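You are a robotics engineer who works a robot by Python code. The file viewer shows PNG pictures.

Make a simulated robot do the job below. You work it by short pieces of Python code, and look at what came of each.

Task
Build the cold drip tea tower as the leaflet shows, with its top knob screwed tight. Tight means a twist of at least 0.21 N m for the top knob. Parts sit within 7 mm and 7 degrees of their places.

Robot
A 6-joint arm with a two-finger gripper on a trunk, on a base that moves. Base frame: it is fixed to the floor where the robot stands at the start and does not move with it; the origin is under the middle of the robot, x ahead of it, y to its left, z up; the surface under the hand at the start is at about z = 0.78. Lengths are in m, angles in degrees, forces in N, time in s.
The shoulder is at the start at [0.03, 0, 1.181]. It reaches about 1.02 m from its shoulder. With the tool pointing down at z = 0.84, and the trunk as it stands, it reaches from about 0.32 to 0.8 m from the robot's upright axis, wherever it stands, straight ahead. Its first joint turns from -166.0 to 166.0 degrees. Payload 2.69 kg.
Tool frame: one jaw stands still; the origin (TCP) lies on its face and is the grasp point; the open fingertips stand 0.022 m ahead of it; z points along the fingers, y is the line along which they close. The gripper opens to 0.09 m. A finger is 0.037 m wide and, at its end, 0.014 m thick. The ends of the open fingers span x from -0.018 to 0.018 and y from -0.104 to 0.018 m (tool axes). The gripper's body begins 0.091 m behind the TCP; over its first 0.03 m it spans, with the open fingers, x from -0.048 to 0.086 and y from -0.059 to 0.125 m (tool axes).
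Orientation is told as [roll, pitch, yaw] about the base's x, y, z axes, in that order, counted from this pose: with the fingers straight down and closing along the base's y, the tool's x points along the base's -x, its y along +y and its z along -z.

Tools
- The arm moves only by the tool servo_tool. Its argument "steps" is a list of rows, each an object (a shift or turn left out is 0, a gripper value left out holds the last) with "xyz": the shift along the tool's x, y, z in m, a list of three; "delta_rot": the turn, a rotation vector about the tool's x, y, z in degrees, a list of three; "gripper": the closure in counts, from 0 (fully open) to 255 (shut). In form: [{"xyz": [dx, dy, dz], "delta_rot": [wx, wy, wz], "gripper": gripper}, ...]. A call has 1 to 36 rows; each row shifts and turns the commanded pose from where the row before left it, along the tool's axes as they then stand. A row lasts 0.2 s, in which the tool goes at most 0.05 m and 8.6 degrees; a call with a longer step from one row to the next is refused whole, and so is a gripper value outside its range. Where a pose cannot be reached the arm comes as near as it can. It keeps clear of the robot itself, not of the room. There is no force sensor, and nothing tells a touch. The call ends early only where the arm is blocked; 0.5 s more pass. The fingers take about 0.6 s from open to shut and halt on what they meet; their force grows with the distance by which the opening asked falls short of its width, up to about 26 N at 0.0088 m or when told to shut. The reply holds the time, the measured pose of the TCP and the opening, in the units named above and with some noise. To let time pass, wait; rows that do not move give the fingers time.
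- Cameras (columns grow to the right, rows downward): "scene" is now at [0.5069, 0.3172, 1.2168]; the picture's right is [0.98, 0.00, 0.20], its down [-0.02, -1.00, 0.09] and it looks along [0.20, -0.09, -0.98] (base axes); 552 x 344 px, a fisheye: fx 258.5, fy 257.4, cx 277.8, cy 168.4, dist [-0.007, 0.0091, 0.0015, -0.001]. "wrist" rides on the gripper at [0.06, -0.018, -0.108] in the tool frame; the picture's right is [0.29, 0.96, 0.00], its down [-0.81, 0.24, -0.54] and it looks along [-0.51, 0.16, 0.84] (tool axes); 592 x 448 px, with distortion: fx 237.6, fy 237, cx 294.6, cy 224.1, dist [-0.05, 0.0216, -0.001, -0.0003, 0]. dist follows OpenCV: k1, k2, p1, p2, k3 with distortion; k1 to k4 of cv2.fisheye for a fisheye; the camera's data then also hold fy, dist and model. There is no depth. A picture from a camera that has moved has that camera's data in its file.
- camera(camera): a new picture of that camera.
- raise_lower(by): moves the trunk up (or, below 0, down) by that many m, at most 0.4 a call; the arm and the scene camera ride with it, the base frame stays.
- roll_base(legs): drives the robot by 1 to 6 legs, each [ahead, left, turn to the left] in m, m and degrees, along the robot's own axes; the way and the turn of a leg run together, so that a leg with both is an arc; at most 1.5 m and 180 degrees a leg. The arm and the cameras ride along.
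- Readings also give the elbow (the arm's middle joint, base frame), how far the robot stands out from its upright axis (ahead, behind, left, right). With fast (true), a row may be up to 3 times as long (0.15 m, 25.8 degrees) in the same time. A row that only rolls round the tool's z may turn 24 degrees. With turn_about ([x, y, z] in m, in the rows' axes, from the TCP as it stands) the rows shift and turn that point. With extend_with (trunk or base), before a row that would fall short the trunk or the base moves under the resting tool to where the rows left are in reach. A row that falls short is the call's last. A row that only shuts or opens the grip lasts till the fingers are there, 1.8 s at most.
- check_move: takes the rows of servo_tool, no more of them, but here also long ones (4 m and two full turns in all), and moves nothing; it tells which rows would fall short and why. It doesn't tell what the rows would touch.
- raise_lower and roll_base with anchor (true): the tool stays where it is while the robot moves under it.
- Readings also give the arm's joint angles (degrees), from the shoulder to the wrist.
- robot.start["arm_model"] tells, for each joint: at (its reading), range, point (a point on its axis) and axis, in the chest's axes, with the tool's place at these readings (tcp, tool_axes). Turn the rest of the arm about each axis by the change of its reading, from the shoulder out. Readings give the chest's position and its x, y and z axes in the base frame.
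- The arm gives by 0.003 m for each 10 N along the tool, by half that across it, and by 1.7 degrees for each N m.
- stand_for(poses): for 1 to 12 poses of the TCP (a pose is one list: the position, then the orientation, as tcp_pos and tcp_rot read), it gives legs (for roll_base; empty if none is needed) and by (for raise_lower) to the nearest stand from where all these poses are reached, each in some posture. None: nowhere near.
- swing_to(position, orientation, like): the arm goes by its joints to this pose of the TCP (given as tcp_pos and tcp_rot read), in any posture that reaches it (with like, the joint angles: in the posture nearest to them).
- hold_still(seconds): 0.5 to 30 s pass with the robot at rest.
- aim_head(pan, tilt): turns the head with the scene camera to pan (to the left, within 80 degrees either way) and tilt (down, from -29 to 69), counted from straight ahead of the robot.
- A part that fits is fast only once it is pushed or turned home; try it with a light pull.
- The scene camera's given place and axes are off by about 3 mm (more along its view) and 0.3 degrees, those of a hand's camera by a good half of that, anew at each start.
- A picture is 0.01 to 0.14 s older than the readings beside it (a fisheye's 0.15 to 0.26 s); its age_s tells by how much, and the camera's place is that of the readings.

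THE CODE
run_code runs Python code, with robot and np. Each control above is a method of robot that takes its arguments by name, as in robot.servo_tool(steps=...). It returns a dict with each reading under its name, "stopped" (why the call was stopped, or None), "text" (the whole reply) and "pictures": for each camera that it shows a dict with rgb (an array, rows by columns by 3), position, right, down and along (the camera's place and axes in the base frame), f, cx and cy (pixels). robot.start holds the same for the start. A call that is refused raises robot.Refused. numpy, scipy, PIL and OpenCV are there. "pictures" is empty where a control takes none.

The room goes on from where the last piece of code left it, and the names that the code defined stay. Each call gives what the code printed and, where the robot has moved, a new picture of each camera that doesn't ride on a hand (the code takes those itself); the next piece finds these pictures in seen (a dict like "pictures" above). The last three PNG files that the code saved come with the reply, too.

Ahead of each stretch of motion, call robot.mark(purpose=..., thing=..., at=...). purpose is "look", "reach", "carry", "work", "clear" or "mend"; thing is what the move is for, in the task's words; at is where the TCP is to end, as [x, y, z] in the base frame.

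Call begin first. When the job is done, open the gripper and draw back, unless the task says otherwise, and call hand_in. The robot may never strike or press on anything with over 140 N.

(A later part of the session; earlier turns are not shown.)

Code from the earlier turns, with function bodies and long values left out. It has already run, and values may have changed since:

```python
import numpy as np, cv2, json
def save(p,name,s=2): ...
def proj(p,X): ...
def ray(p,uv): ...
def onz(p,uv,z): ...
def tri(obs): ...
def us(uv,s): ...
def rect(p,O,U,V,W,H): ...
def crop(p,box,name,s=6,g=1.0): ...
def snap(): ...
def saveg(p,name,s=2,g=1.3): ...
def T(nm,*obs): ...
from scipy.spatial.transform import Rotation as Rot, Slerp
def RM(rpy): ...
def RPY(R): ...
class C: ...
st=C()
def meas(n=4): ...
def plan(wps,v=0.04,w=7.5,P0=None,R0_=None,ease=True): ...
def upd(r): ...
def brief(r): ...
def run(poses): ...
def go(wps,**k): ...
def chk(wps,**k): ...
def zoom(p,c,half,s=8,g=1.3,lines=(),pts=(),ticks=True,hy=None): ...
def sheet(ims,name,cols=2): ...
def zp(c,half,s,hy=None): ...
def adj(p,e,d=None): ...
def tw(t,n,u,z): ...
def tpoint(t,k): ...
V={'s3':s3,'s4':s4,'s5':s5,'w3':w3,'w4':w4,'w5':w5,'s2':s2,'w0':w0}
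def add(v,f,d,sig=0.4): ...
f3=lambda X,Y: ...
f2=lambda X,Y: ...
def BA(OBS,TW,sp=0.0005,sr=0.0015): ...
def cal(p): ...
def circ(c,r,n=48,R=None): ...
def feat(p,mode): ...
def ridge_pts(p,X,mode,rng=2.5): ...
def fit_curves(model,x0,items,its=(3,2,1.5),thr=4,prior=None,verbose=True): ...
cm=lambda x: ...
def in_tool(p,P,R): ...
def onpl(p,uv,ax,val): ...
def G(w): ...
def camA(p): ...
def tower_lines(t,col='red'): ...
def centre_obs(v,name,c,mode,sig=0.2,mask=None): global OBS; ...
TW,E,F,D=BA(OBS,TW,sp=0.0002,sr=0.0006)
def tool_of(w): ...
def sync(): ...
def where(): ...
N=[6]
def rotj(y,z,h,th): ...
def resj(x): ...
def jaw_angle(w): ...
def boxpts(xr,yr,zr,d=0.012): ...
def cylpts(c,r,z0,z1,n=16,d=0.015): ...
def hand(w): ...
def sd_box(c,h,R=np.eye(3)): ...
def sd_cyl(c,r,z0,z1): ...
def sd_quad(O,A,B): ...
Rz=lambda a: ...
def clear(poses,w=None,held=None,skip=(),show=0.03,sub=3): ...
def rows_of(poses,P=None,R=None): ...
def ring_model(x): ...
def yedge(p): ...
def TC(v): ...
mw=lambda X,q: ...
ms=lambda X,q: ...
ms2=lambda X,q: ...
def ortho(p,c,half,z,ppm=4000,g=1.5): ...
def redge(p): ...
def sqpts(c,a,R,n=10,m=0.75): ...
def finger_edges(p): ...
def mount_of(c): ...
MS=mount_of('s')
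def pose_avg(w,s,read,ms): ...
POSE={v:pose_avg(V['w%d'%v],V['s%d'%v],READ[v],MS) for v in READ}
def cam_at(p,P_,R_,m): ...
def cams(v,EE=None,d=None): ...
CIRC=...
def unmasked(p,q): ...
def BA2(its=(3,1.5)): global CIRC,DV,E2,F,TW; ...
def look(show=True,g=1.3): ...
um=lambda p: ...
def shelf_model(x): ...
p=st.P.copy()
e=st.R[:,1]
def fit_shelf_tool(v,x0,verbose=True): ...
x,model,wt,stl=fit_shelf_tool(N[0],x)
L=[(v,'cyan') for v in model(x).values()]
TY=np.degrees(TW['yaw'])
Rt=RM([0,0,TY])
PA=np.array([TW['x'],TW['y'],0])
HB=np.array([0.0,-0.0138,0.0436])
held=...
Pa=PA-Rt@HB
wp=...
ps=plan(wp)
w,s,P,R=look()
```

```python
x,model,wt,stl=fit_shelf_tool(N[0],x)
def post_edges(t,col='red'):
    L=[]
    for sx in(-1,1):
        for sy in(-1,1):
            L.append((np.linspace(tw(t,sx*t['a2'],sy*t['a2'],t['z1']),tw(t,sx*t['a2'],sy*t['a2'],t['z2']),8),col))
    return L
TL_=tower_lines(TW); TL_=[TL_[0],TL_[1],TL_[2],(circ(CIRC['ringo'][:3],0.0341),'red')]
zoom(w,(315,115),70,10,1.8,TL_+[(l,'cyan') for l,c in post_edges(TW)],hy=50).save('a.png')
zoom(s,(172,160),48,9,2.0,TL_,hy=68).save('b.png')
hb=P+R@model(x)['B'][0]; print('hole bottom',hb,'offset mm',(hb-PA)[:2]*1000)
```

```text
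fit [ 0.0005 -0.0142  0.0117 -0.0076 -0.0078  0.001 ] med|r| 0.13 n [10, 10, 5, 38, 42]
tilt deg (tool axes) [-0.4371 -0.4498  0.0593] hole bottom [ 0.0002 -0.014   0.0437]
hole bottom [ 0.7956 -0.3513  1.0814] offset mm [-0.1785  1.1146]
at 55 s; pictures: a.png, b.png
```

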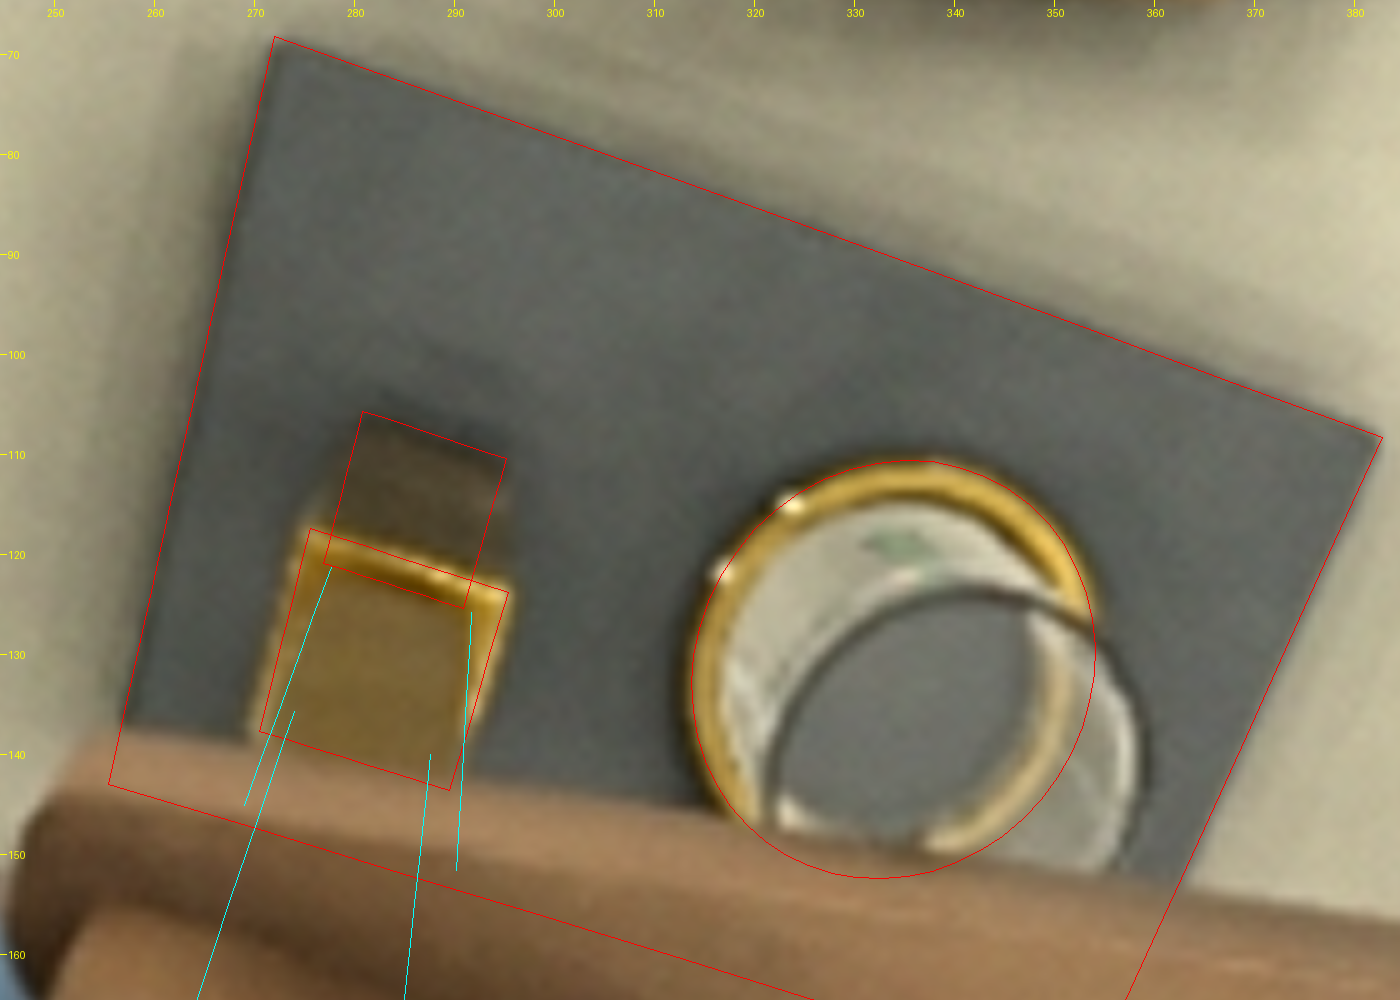

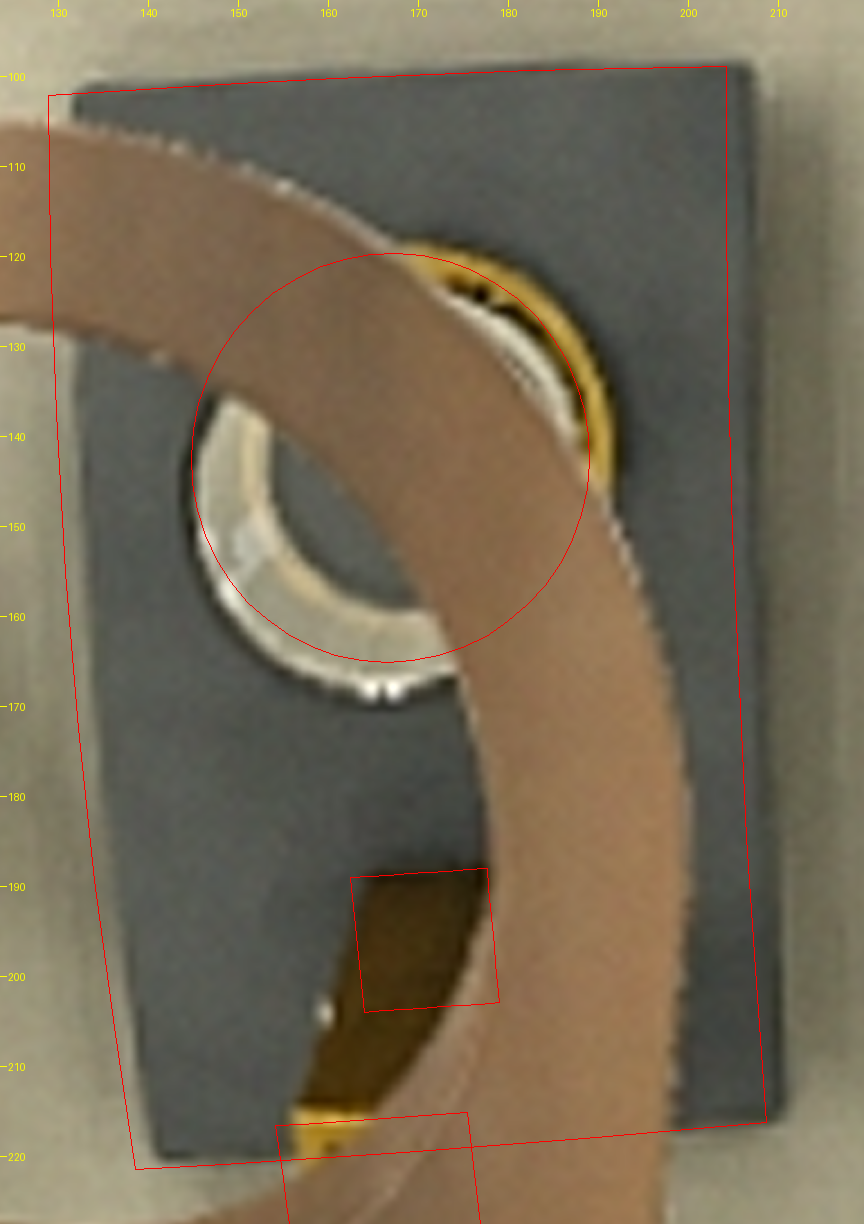

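```python
v=N[0]; P_,R_=POSE[v]
for vv in(4,14,16,17,18,19):
    q=in_tool(V['s%d'%vv],*POSE[vv]); print(vv,q['position'],np.round(Rot.from_matrix(camA(q)@MS[1].T).as_rotvec(degrees=True),2),np.round(finger_edges(q),1))
print(st.r['text'])
s_=robot.camera(camera='scene')['pictures']['scene']; print(s_['age_s'],s_['position'],V['s19']['position'],V['s19']['age_s'])
s2_=dict(s); s2_['rgb']=s_['rgb']
sheet([zoom(s,(172,160),48,6,2.0,TL_,hy=68),zoom(s2_,(172,160),48,6,2.0,TL_,hy=68),zoom(cams(14)[1],(160,250),90,4,2.0,TL_),zoom(cams(4)[1],(300,220),60,6,2.0,TL_)],'a.png')
```

```text
4 [-0.0315  0.0985 -0.0758] [-0.03 -0.03 -0.01] [108.5 182.7 303.5]
14 [-0.0314  0.0989 -0.076 ] [0.02 0.04 0.01] [109.  182.6 303.4]
16 [-0.0316  0.0988 -0.0755] [0.02 0.01 0.01] [113.  186.1 303.4]
17 [-0.0317  0.0987 -0.0756] [-0.02  0.04  0.  ] [112.9 187.  303.5]
18 [-0.0313  0.0987 -0.0754] [-0.04  0.08 -0.02] [113.  187.  303.5]
19 [-0.0314  0.099  -0.0751] [0.03 0.01 0.01] [107.2 182.9 302.6]
t: 54.7
tcp_pos: [0.7965, -0.3382, 1.1246]
tcp_rot: [0.0, -0.2, -3.4]
grip_width: 0.0288
joint angles: [-5.6, 44.3, 0.0, 63.6, -0.2, 71.7, 8.8]
elbow: [0.4237, -0.3693, 1.4437]
joints allow a turn about the tool's z of: [160.0, -180.0]
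trunk travel left (down, up): [-0.25, 0.29]
robot x, y, heading: [0.0839, -0.4004, -0.4]
stands out: [0.79, 0.27, 0.27, 0.27]
chest position: [0.0883, -0.3995, 1.1797]
chest axes: [[1.0, -0.005, -0.0041], [0.005, 1.0, -0.0004], [0.0041, 0.0004, 1.0]]
head pan, tilt: [-20.0, 10.1]
0.177 [ 0.8336 -0.2402  1.2001] [ 0.8336 -0.2402  1.2001] 0.177
at 55 s; pictures: a.png
```

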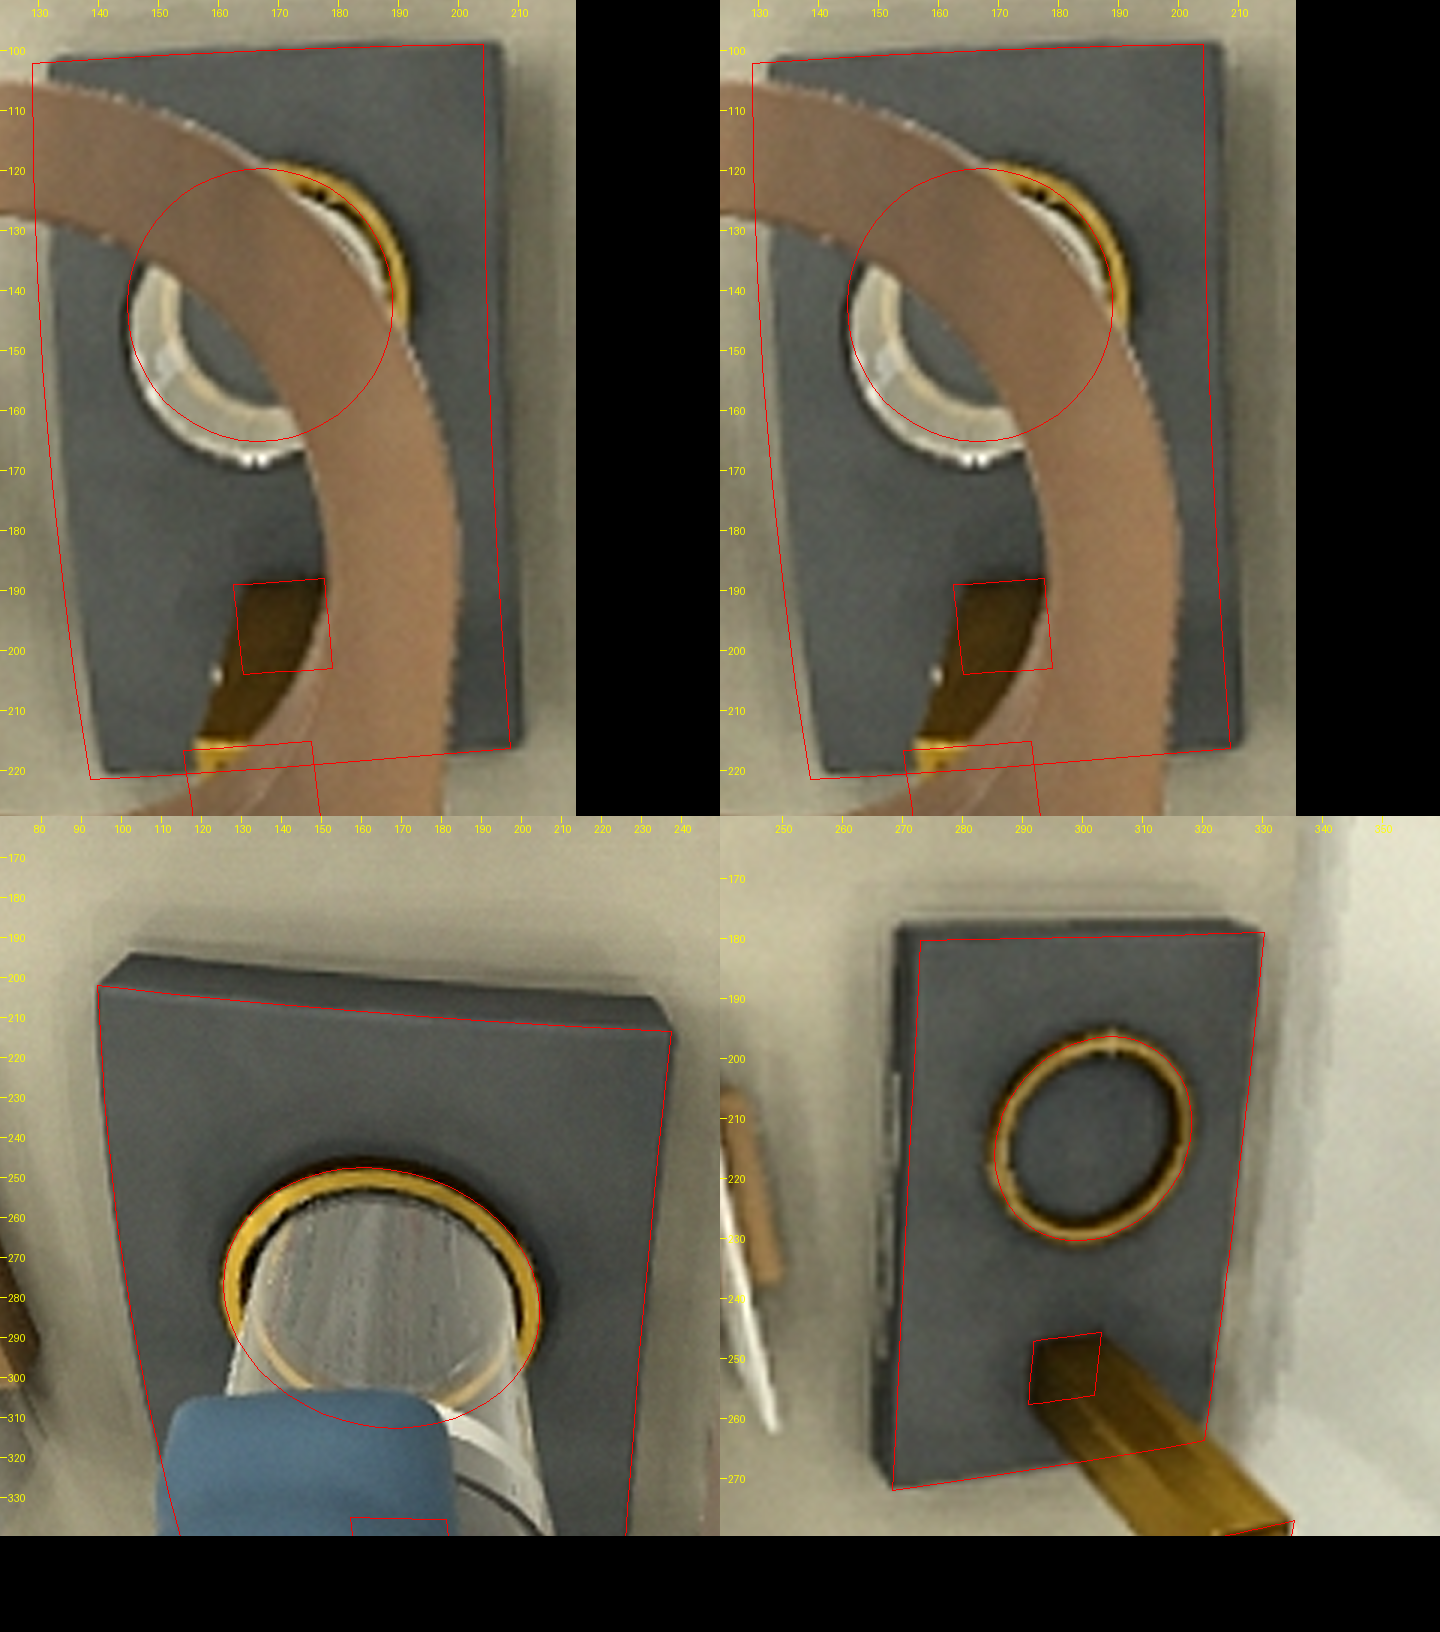

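```python
def settle(t=0.5):
    r=robot.hold_still(seconds=t); upd(r); brief(r)
settle()
w,s,P,R=look(False)
x,model,wt,stl=fit_shelf_tool(N[0],x)
sheet([zoom(w,(315,115),70,6,1.8,TL_+[(l,'cyan') for l,c in post_edges(TW)],hy=68),zoom(s,(172,160),48,6,2.0,TL_,hy=68)],'a.png')
hb=P+R@model(x)['B'][0]; print('hole bottom',hb,'offset mm',(hb-PA)[:2]*1000)
```

```text
t 55.2 tcp [0.7953, -0.3388, 1.1246] [0.0, -0.2, -3.4] w 0.0288 J [-5.6, 44.3, 0.0, 63.7, -0.2, 71.6, 8.8] out [0.79, 0.27, 0.27, 0.27] stopped None
   meas-cmd mm [-1.4 -0.1 -1.5] deg [-0.01 -0.2   0.31]
view 20 pose [ 0.796  -0.338   1.1247] [-0.11 -0.19 -3.43] pose-cmd mm [-0.7  0.6 -1.4] deg [-0.12 -0.18  0.28]
fit [ 0.0005 -0.0142  0.0116 -0.007  -0.0081  0.0011] med|r| 0.12 n [10, 10, 5, 38, 43]
tilt deg (tool axes) [-0.4006 -0.4653  0.0604] hole bottom [ 0.0003 -0.014   0.0436]
hole bottom [ 0.795  -0.3521  1.0811] offset mm [-0.7513  0.3693]
at 55 s; pictures: scene, a.png
```

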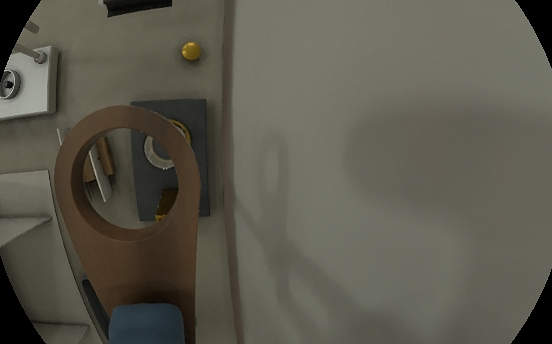

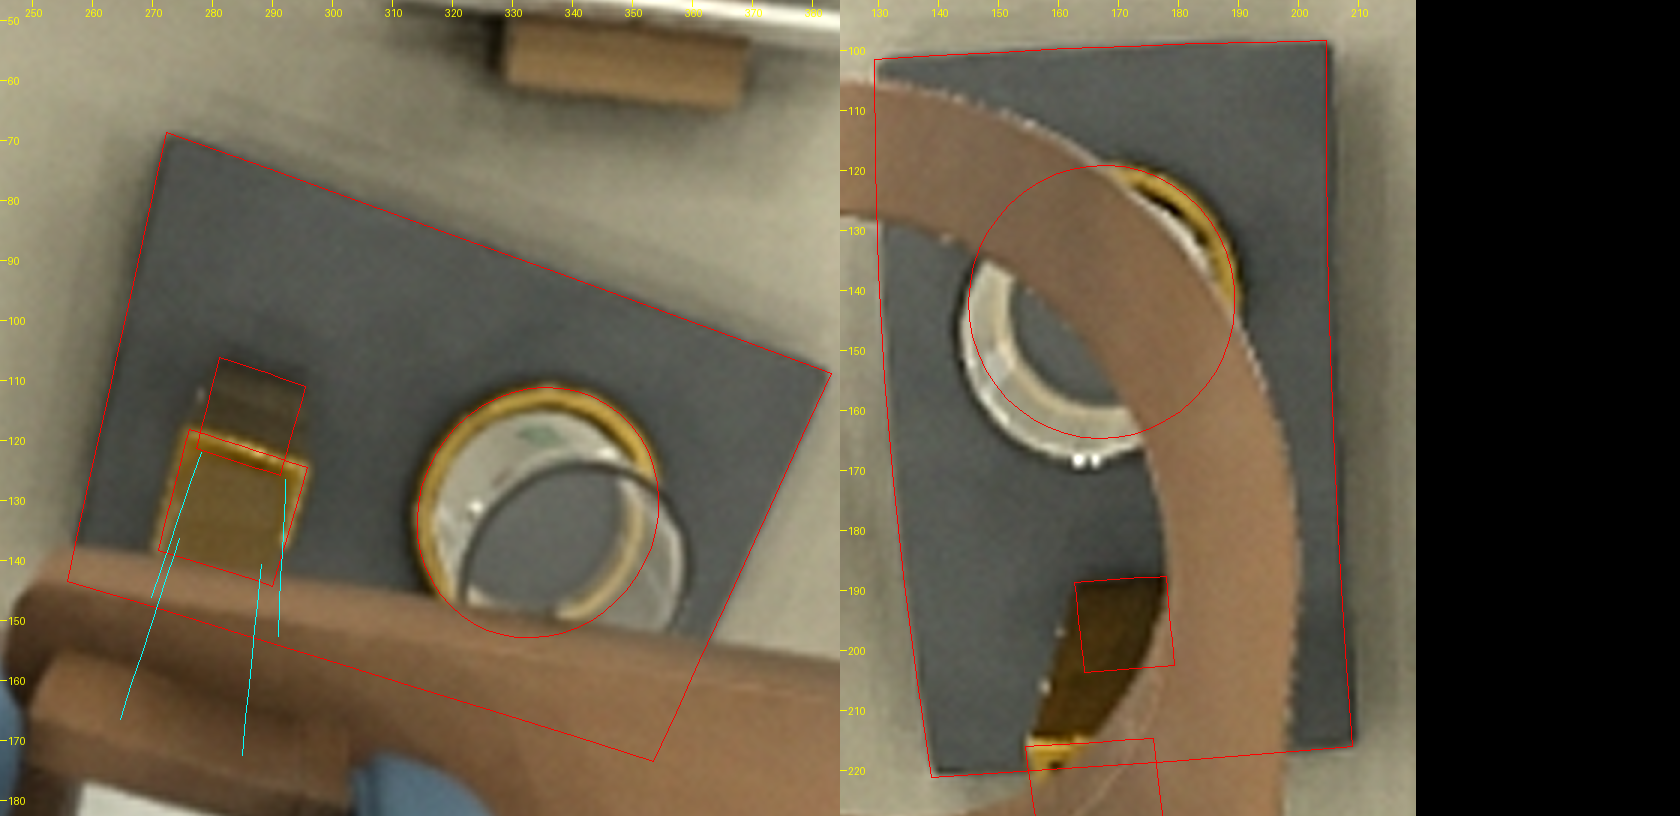

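```python
p=st.P+np.array([0.0005,-0.0007,0]); Rn=Rz(-0.3)@st.R
r=go([(p+[0,0,-0.008],Rn,None,0.008),(p+[0,0,-0.036],Rn,None,0.012)]); settle()
w,s,P,R=look(False)
x,model,wt,stl=fit_shelf_tool(N[0],x)
hb=P+R@model(x)['B'][0]; print('hole bottom',hb,'offset mm',(hb-PA)[:2]*1000)
TL2=tower_lines(TW)
zoom(w,(290,160),65,10,2.0,TL2[:3]+[(circ(tw(TW,0,0,1.0687),0.0035),'cyan')]+[(l,'cyan') for l,c in post_edges(TW)][:2]).save('a.png')
```

```text
t 57.2 tcp [0.7975, -0.3398, 1.0879] [-0.2, 0.0, -3.9] w 0.0288 J [-5.4, 46.1, 0.0, 66.1, -0.2, 67.5, 9.1] out [0.792, 0.27, 0.27, 0.27] stopped None
   meas-cmd mm [ 0.3 -0.4 -2.2] deg [-0.2   0.01  0.11]
t 57.7 tcp [0.7975, -0.3396, 1.0881] [-0.2, 0.0, -3.9] w 0.0288 J [-5.4, 46.1, 0.0, 66.1, -0.2, 67.5, 9.2] out [0.792, 0.27, 0.27, 0.27] stopped None
   meas-cmd mm [ 0.3 -0.2 -2. ] deg [-0.2   0.01  0.11]
view 21 pose [ 0.797  -0.3397  1.0883] [-0.22 -0.07 -3.91] pose-cmd mm [-0.2 -0.3 -1.8] deg [-0.22 -0.05  0.1 ]
fit [ 0.0001 -0.0144  0.0122 -0.0132 -0.0002 -0.0004] med|r| 0.18 n [9, 10, 3, 38, 44]
tilt deg (tool axes) [-0.7561 -0.0104 -0.0245] hole bottom [ 0.0001 -0.0139  0.0442]
hole bottom [ 0.796  -0.3537  1.0441] offset mm [ 0.1991 -1.3182]
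at 58 s; pictures: scene, a.png
```

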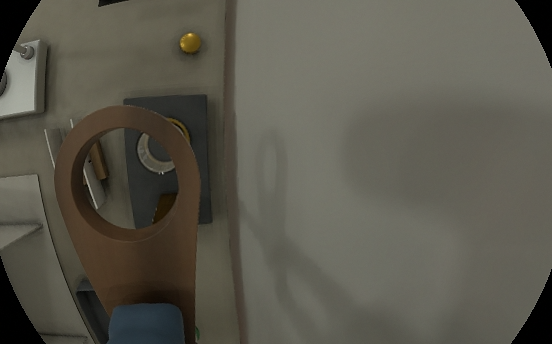

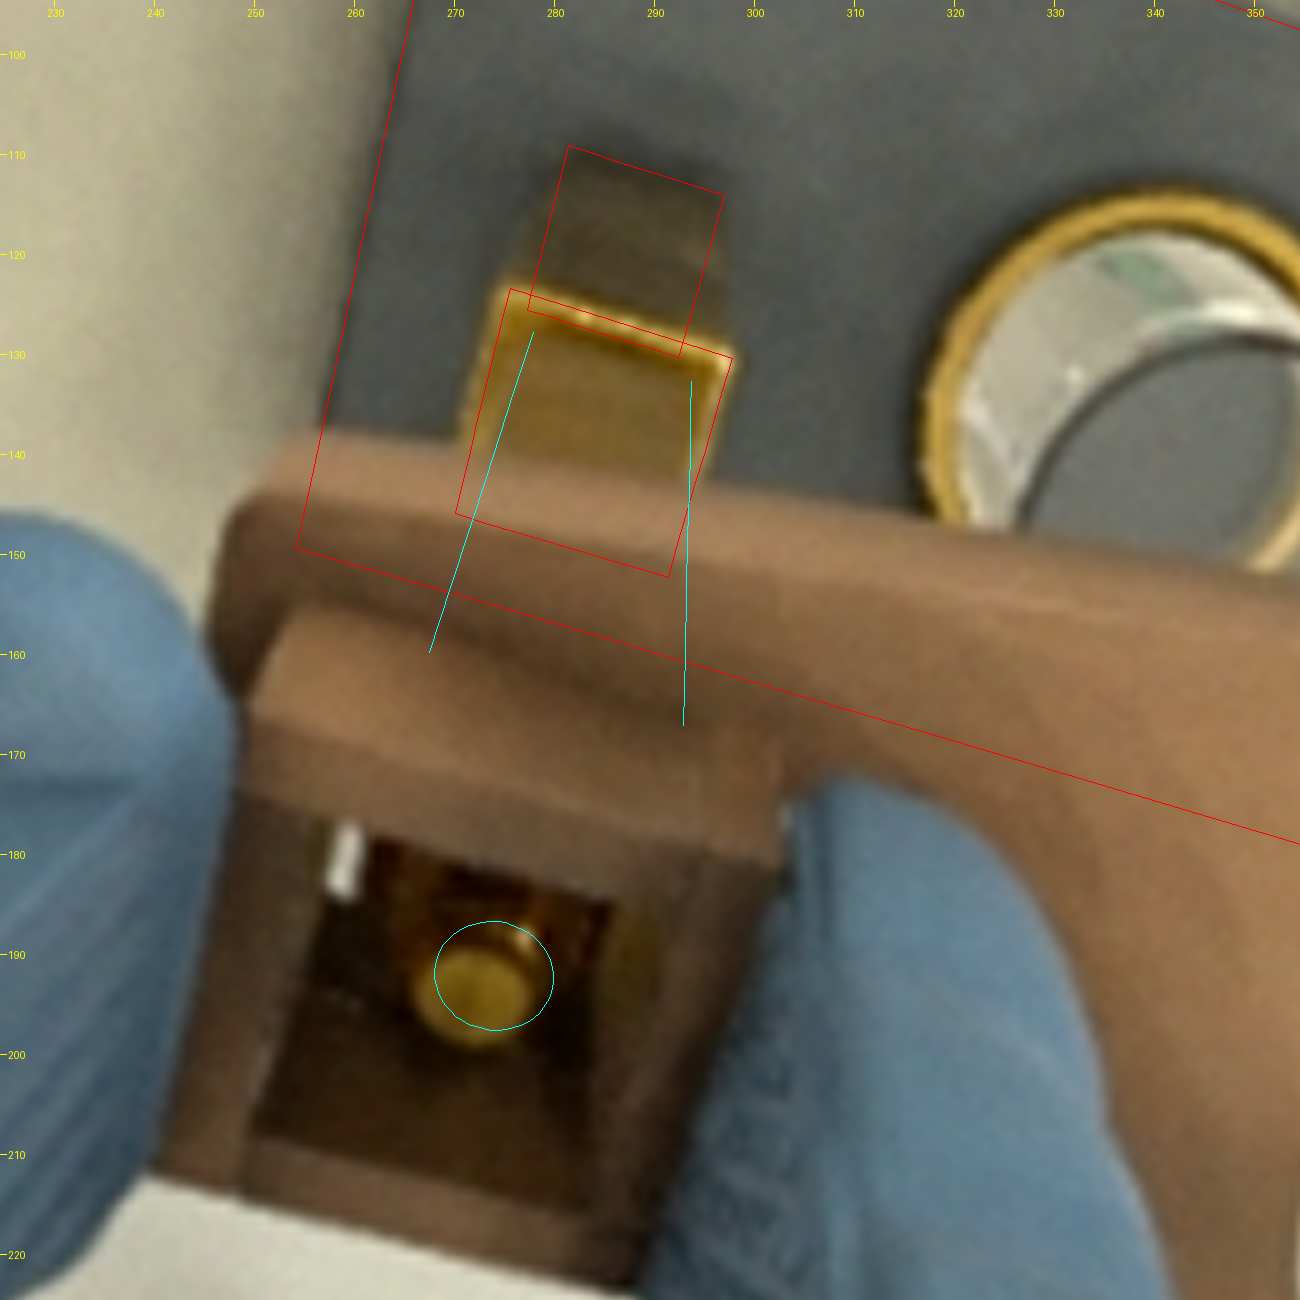

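```python
p=st.P+np.array([0.0,0.0005,0])
r=go([(p+[0,0,-0.012],None,None,0.003)])
w,s,P,R=look(False)
x,model,wt,stl=fit_shelf_tool(N[0],x)
zoom(w,(280,180),50,8,2.0).save('a.png')
```

```text
t 59.0 tcp [0.7979, -0.3388, 1.0766] [-0.2, -0.2, -3.7] w 0.0288 J [-5.5, 46.6, 0.0, 67.0, -0.2, 65.9, 9.1] out [0.792, 0.27, 0.27, 0.27] stopped None
   meas-cmd mm [ 0.7  0.1 -1.5] deg [-0.21 -0.19  0.31]
view 22 pose [ 0.7977 -0.3386  1.0766] [-0.17 -0.29 -3.75] pose-cmd mm [ 0.6  0.3 -1.5] deg [-0.19 -0.28  0.26]
fit [ 0.0004 -0.0142  0.0117 -0.0066 -0.0035  0.0017] med|r| 0.14 n [9, 10, 6, 38, 45]
tilt deg (tool axes) [-0.3787 -0.2032  0.0964] hole bottom [ 0.0003 -0.014   0.0437]
at 59 s; pictures: scene, a.png
```

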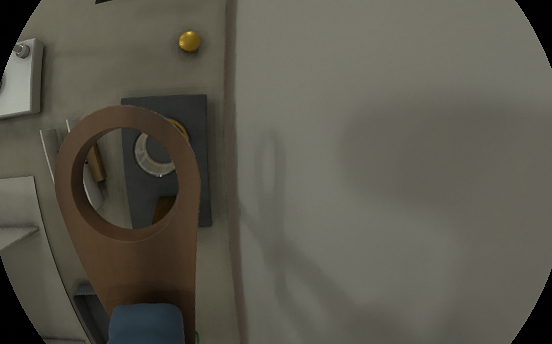

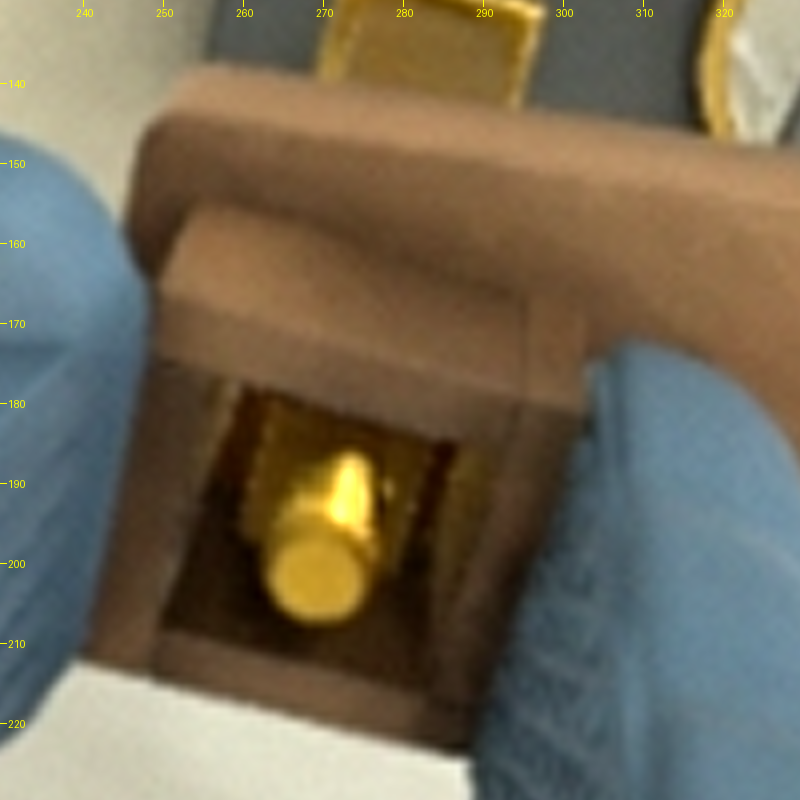

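```python
p=st.P.copy(); off=P[2]-st.P[2]
r=go([([p[0]-0.0002,p[1],1.0],None,None,0.013),([p[0]-0.0002,p[1],0.9845-off],None,None,0.005)])
w,s,P,R=look(True)
x,model,wt,stl=fit_shelf_tool(N[0],x)
hb=P+R@model(x)['B'][0]; print('hole bottom',hb,'offset mm',(hb-PA)[:2]*1000)
```

```text
t 61.2 tcp [0.7975, -0.3393, 0.9841] [-0.1, -0.2, -3.6] w 0.0288 J [-5.5, 52.4, 0.0, 70.6, -0.2, 56.5, 9.0] out [0.792, 0.27, 0.27, 0.27] stopped None
   meas-cmd mm [ 0.5 -0.4 -1.9] deg [-0.11 -0.19  0.41]
view 23 pose [ 0.7973 -0.3386  0.9847] [-0.11 -0.24 -3.7 ] pose-cmd mm [ 0.3  0.2 -1.3] deg [-0.13 -0.23  0.31]
fit [-0.0002 -0.0145  0.0127 -0.0199  0.0021 -0.0028] med|r| 0.25 n [9, 0, 5, 39, 45]
tilt deg (tool axes) [-1.1391  0.1178 -0.1602] hole bottom [-0.0001 -0.0139  0.0447]
hole bottom [ 0.7967 -0.3526  0.94  ] offset mm [ 0.9119 -0.1795]
at 61 s; pictures: scene, a.png, b.png
```

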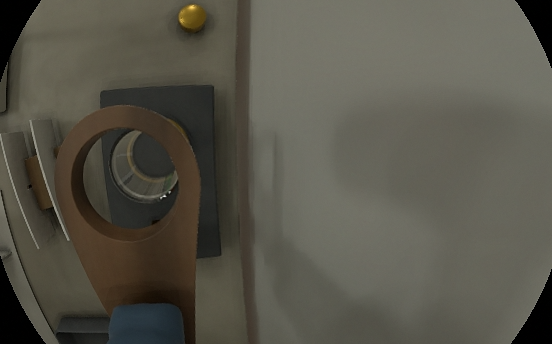

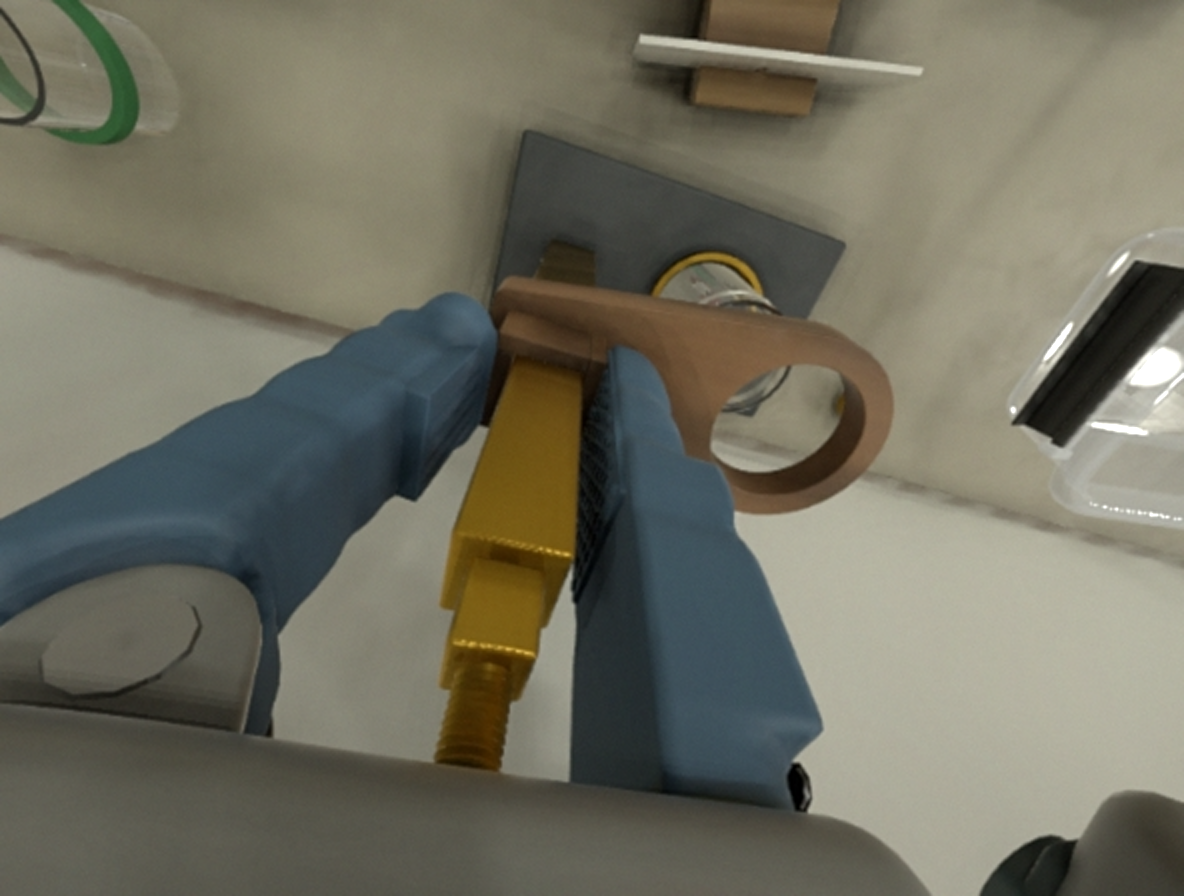

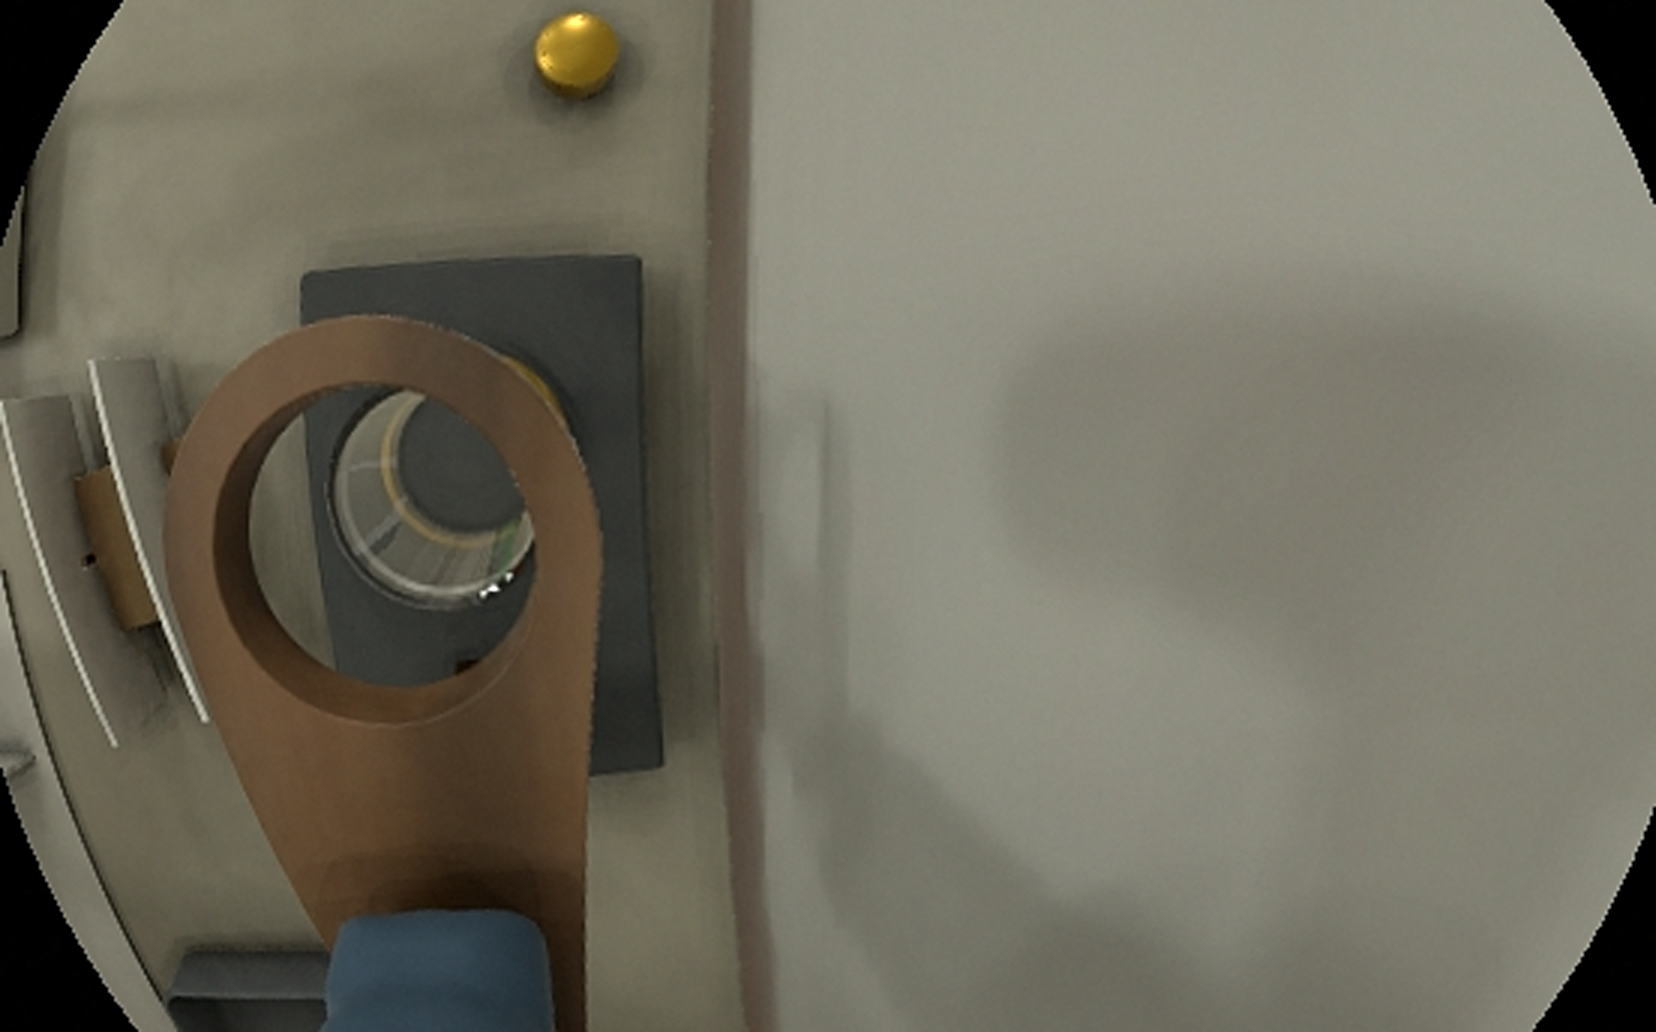

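```python
w23=w
robot.mark(purpose='clear',thing='lower shelf',at=[0.797,-0.337,0.983])
p=st.P.copy(); e=st.R[:,1]
r=go([(p+[0,0,-0.0015],None,None),(None,None,G(0.037)),(p+e*0.002+[0,0,-0.0015],None,None)]); settle()
w,s,P,R=look(False)
def fit_hole_world(w,s,z0,r0=0.0261):
    def model(x): return {'c':circ(x[:3],r0,48,Rot.from_rotvec([x[3],x[4],0]).as_matrix())}
    x,d=fit_curves(model,[*tw(TW,0,0.085,z0),0,0],[(w,'c','cedge',um(w)),(s,'c','cedge',um(s))],its=(4,2.5,1.2)); print('tilt',np.degrees(x[3:])); return x,model(x)['c']
xh,Xc=fit_hole_world(w,s,0.9416)
L=[(Xc,'cyan'),(circ(tw(TW,0,0.085,0.9416),0.0261),'red')]
sheet([zoom(w,(335,200),115,4,1.8,L,hy=85),zoom(s,(135,190),85,4,1.8,L)],'a.png')
zoom(w23,(250,320),70,8,1.8).save('b.png')
```

```text
t 62.5 tcp [0.7967, -0.3372, 0.984] [-0.2, -0.1, -3.7] w 0.0365 J [-5.6, 52.6, 0.0, 70.6, -0.2, 56.3, 9.2] out [0.791, 0.27, 0.27, 0.27] stopped None
   meas-cmd mm [-0.4 -0.3 -0.5] deg [-0.21 -0.09  0.31]
t 63.0 tcp [0.7969, -0.3372, 0.9835] [-0.2, -0.1, -3.7] w 0.0365 J [-5.6, 52.7, 0.0, 70.5, -0.2, 56.3, 9.2] out [0.792, 0.27, 0.27, 0.27] stopped None
   meas-cmd mm [-0.2 -0.3 -1. ] deg [-0.21 -0.09  0.31]
view 24 pose [ 0.7969 -0.3371  0.9827] [-0.17 -0.19 -3.73] pose-cmd mm [-0.2 -0.3 -1.9] deg [-0.18 -0.18  0.28]
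fit [ 0.802  -0.2678  0.9436 -0.0008 -0.0043] med|r| 0.2 n [40, 45]
tilt [-0.0481 -0.2442]
at 63 s; pictures: scene, a.png, b.png
```

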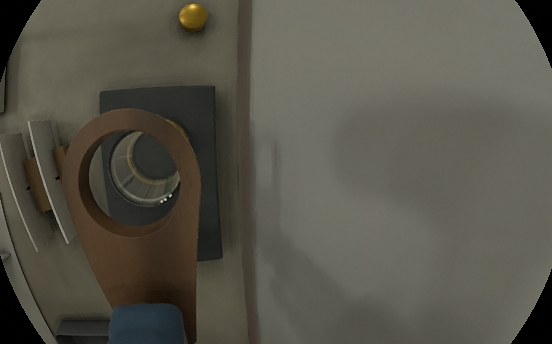

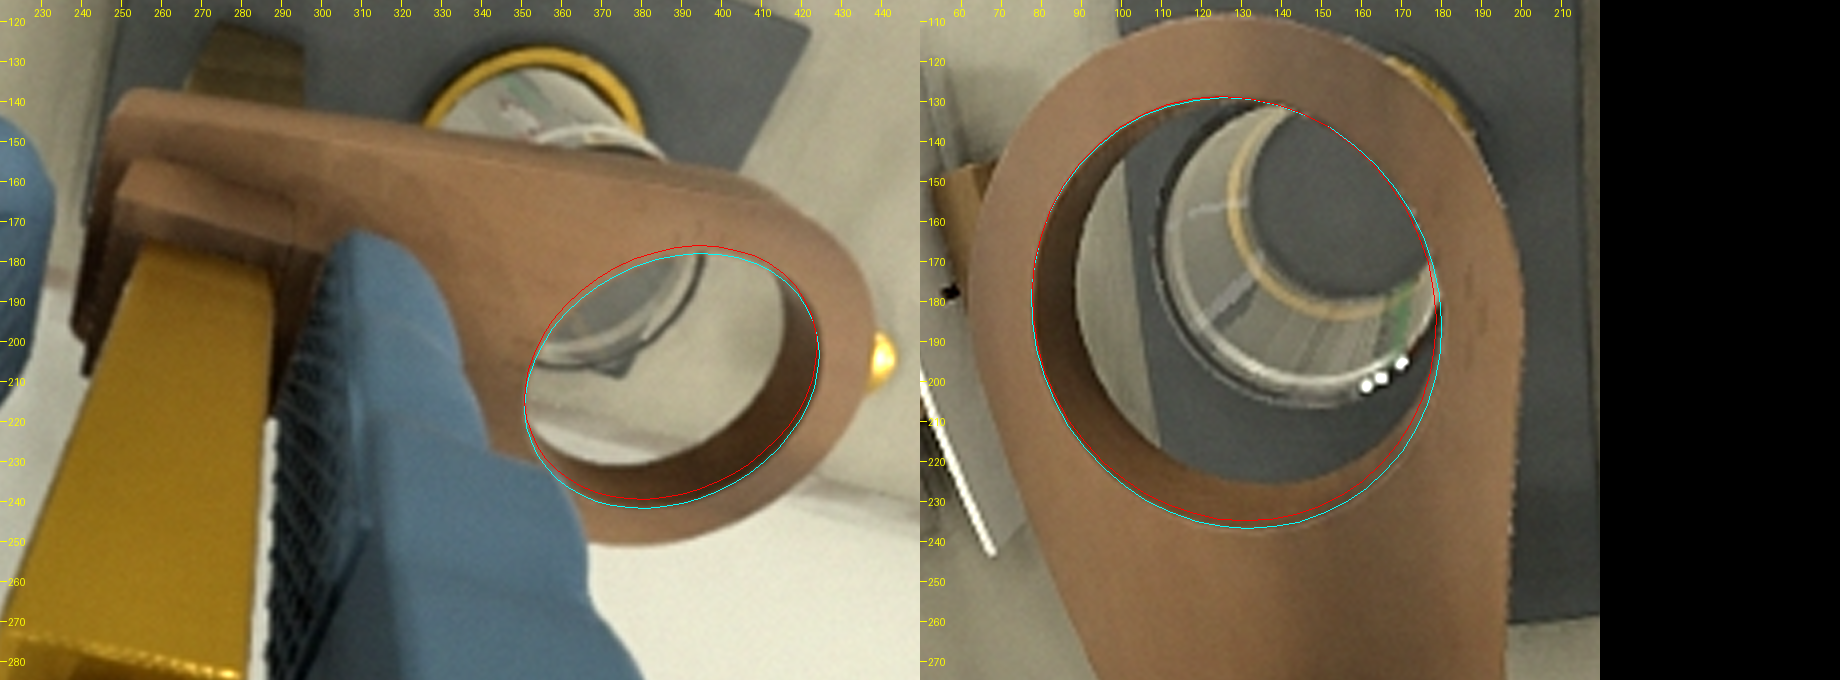

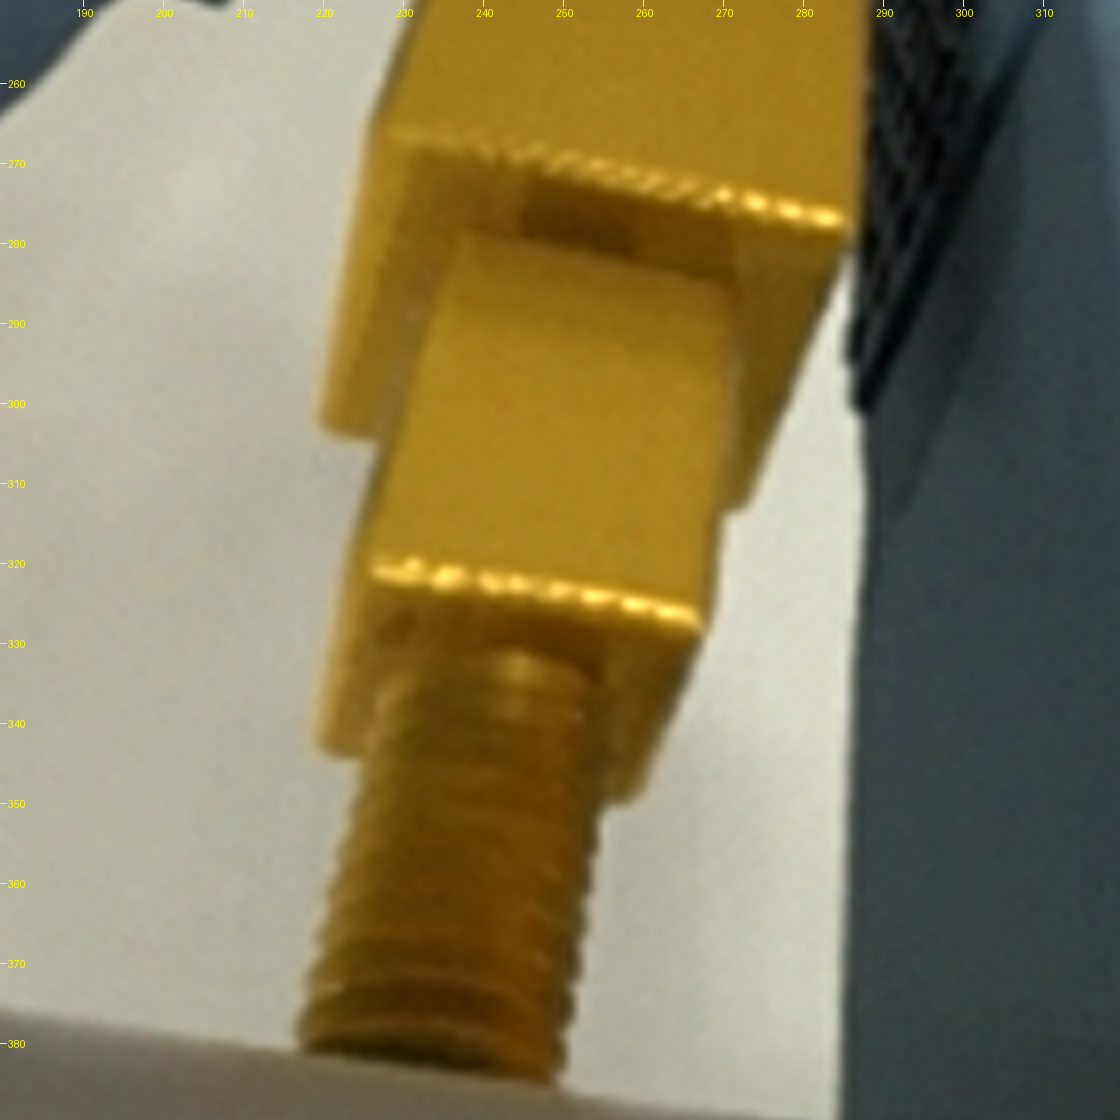

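```python
SH1=xh[:3].copy()
def gedge(p):
    q=dict(p); f=feat(p,'green'); q['rgb']=np.repeat(np.clip(f*4+30,0,255)[...,None],3,2); return q
cup=CIRC['cup'].copy()
s16=cams(16,d=DV[16])[1]; s17=cams(17)[1]; w23_=cams(23)[0]; w20=cams(20)[0]
L=[(circ(cup[:3],0.0238),'red'),(circ([*cup[:2],0.8265],0.0305),'red'),(circ([*cup[:2],0.8195],0.0305),'yellow'),(circ([*cup[:2],0.782],0.0248),'cyan')]
sheet([zoom(s16,(368,250),70,5,2.0,L),zoom(s17,(395,270),75,5,2.0,L),zoom(w20,(120,48),48,7,1.6,L),zoom(w23_,(48,42),48,7,1.6,L)],'a.png')
```

```text
at 63 s; pictures: a.png
```

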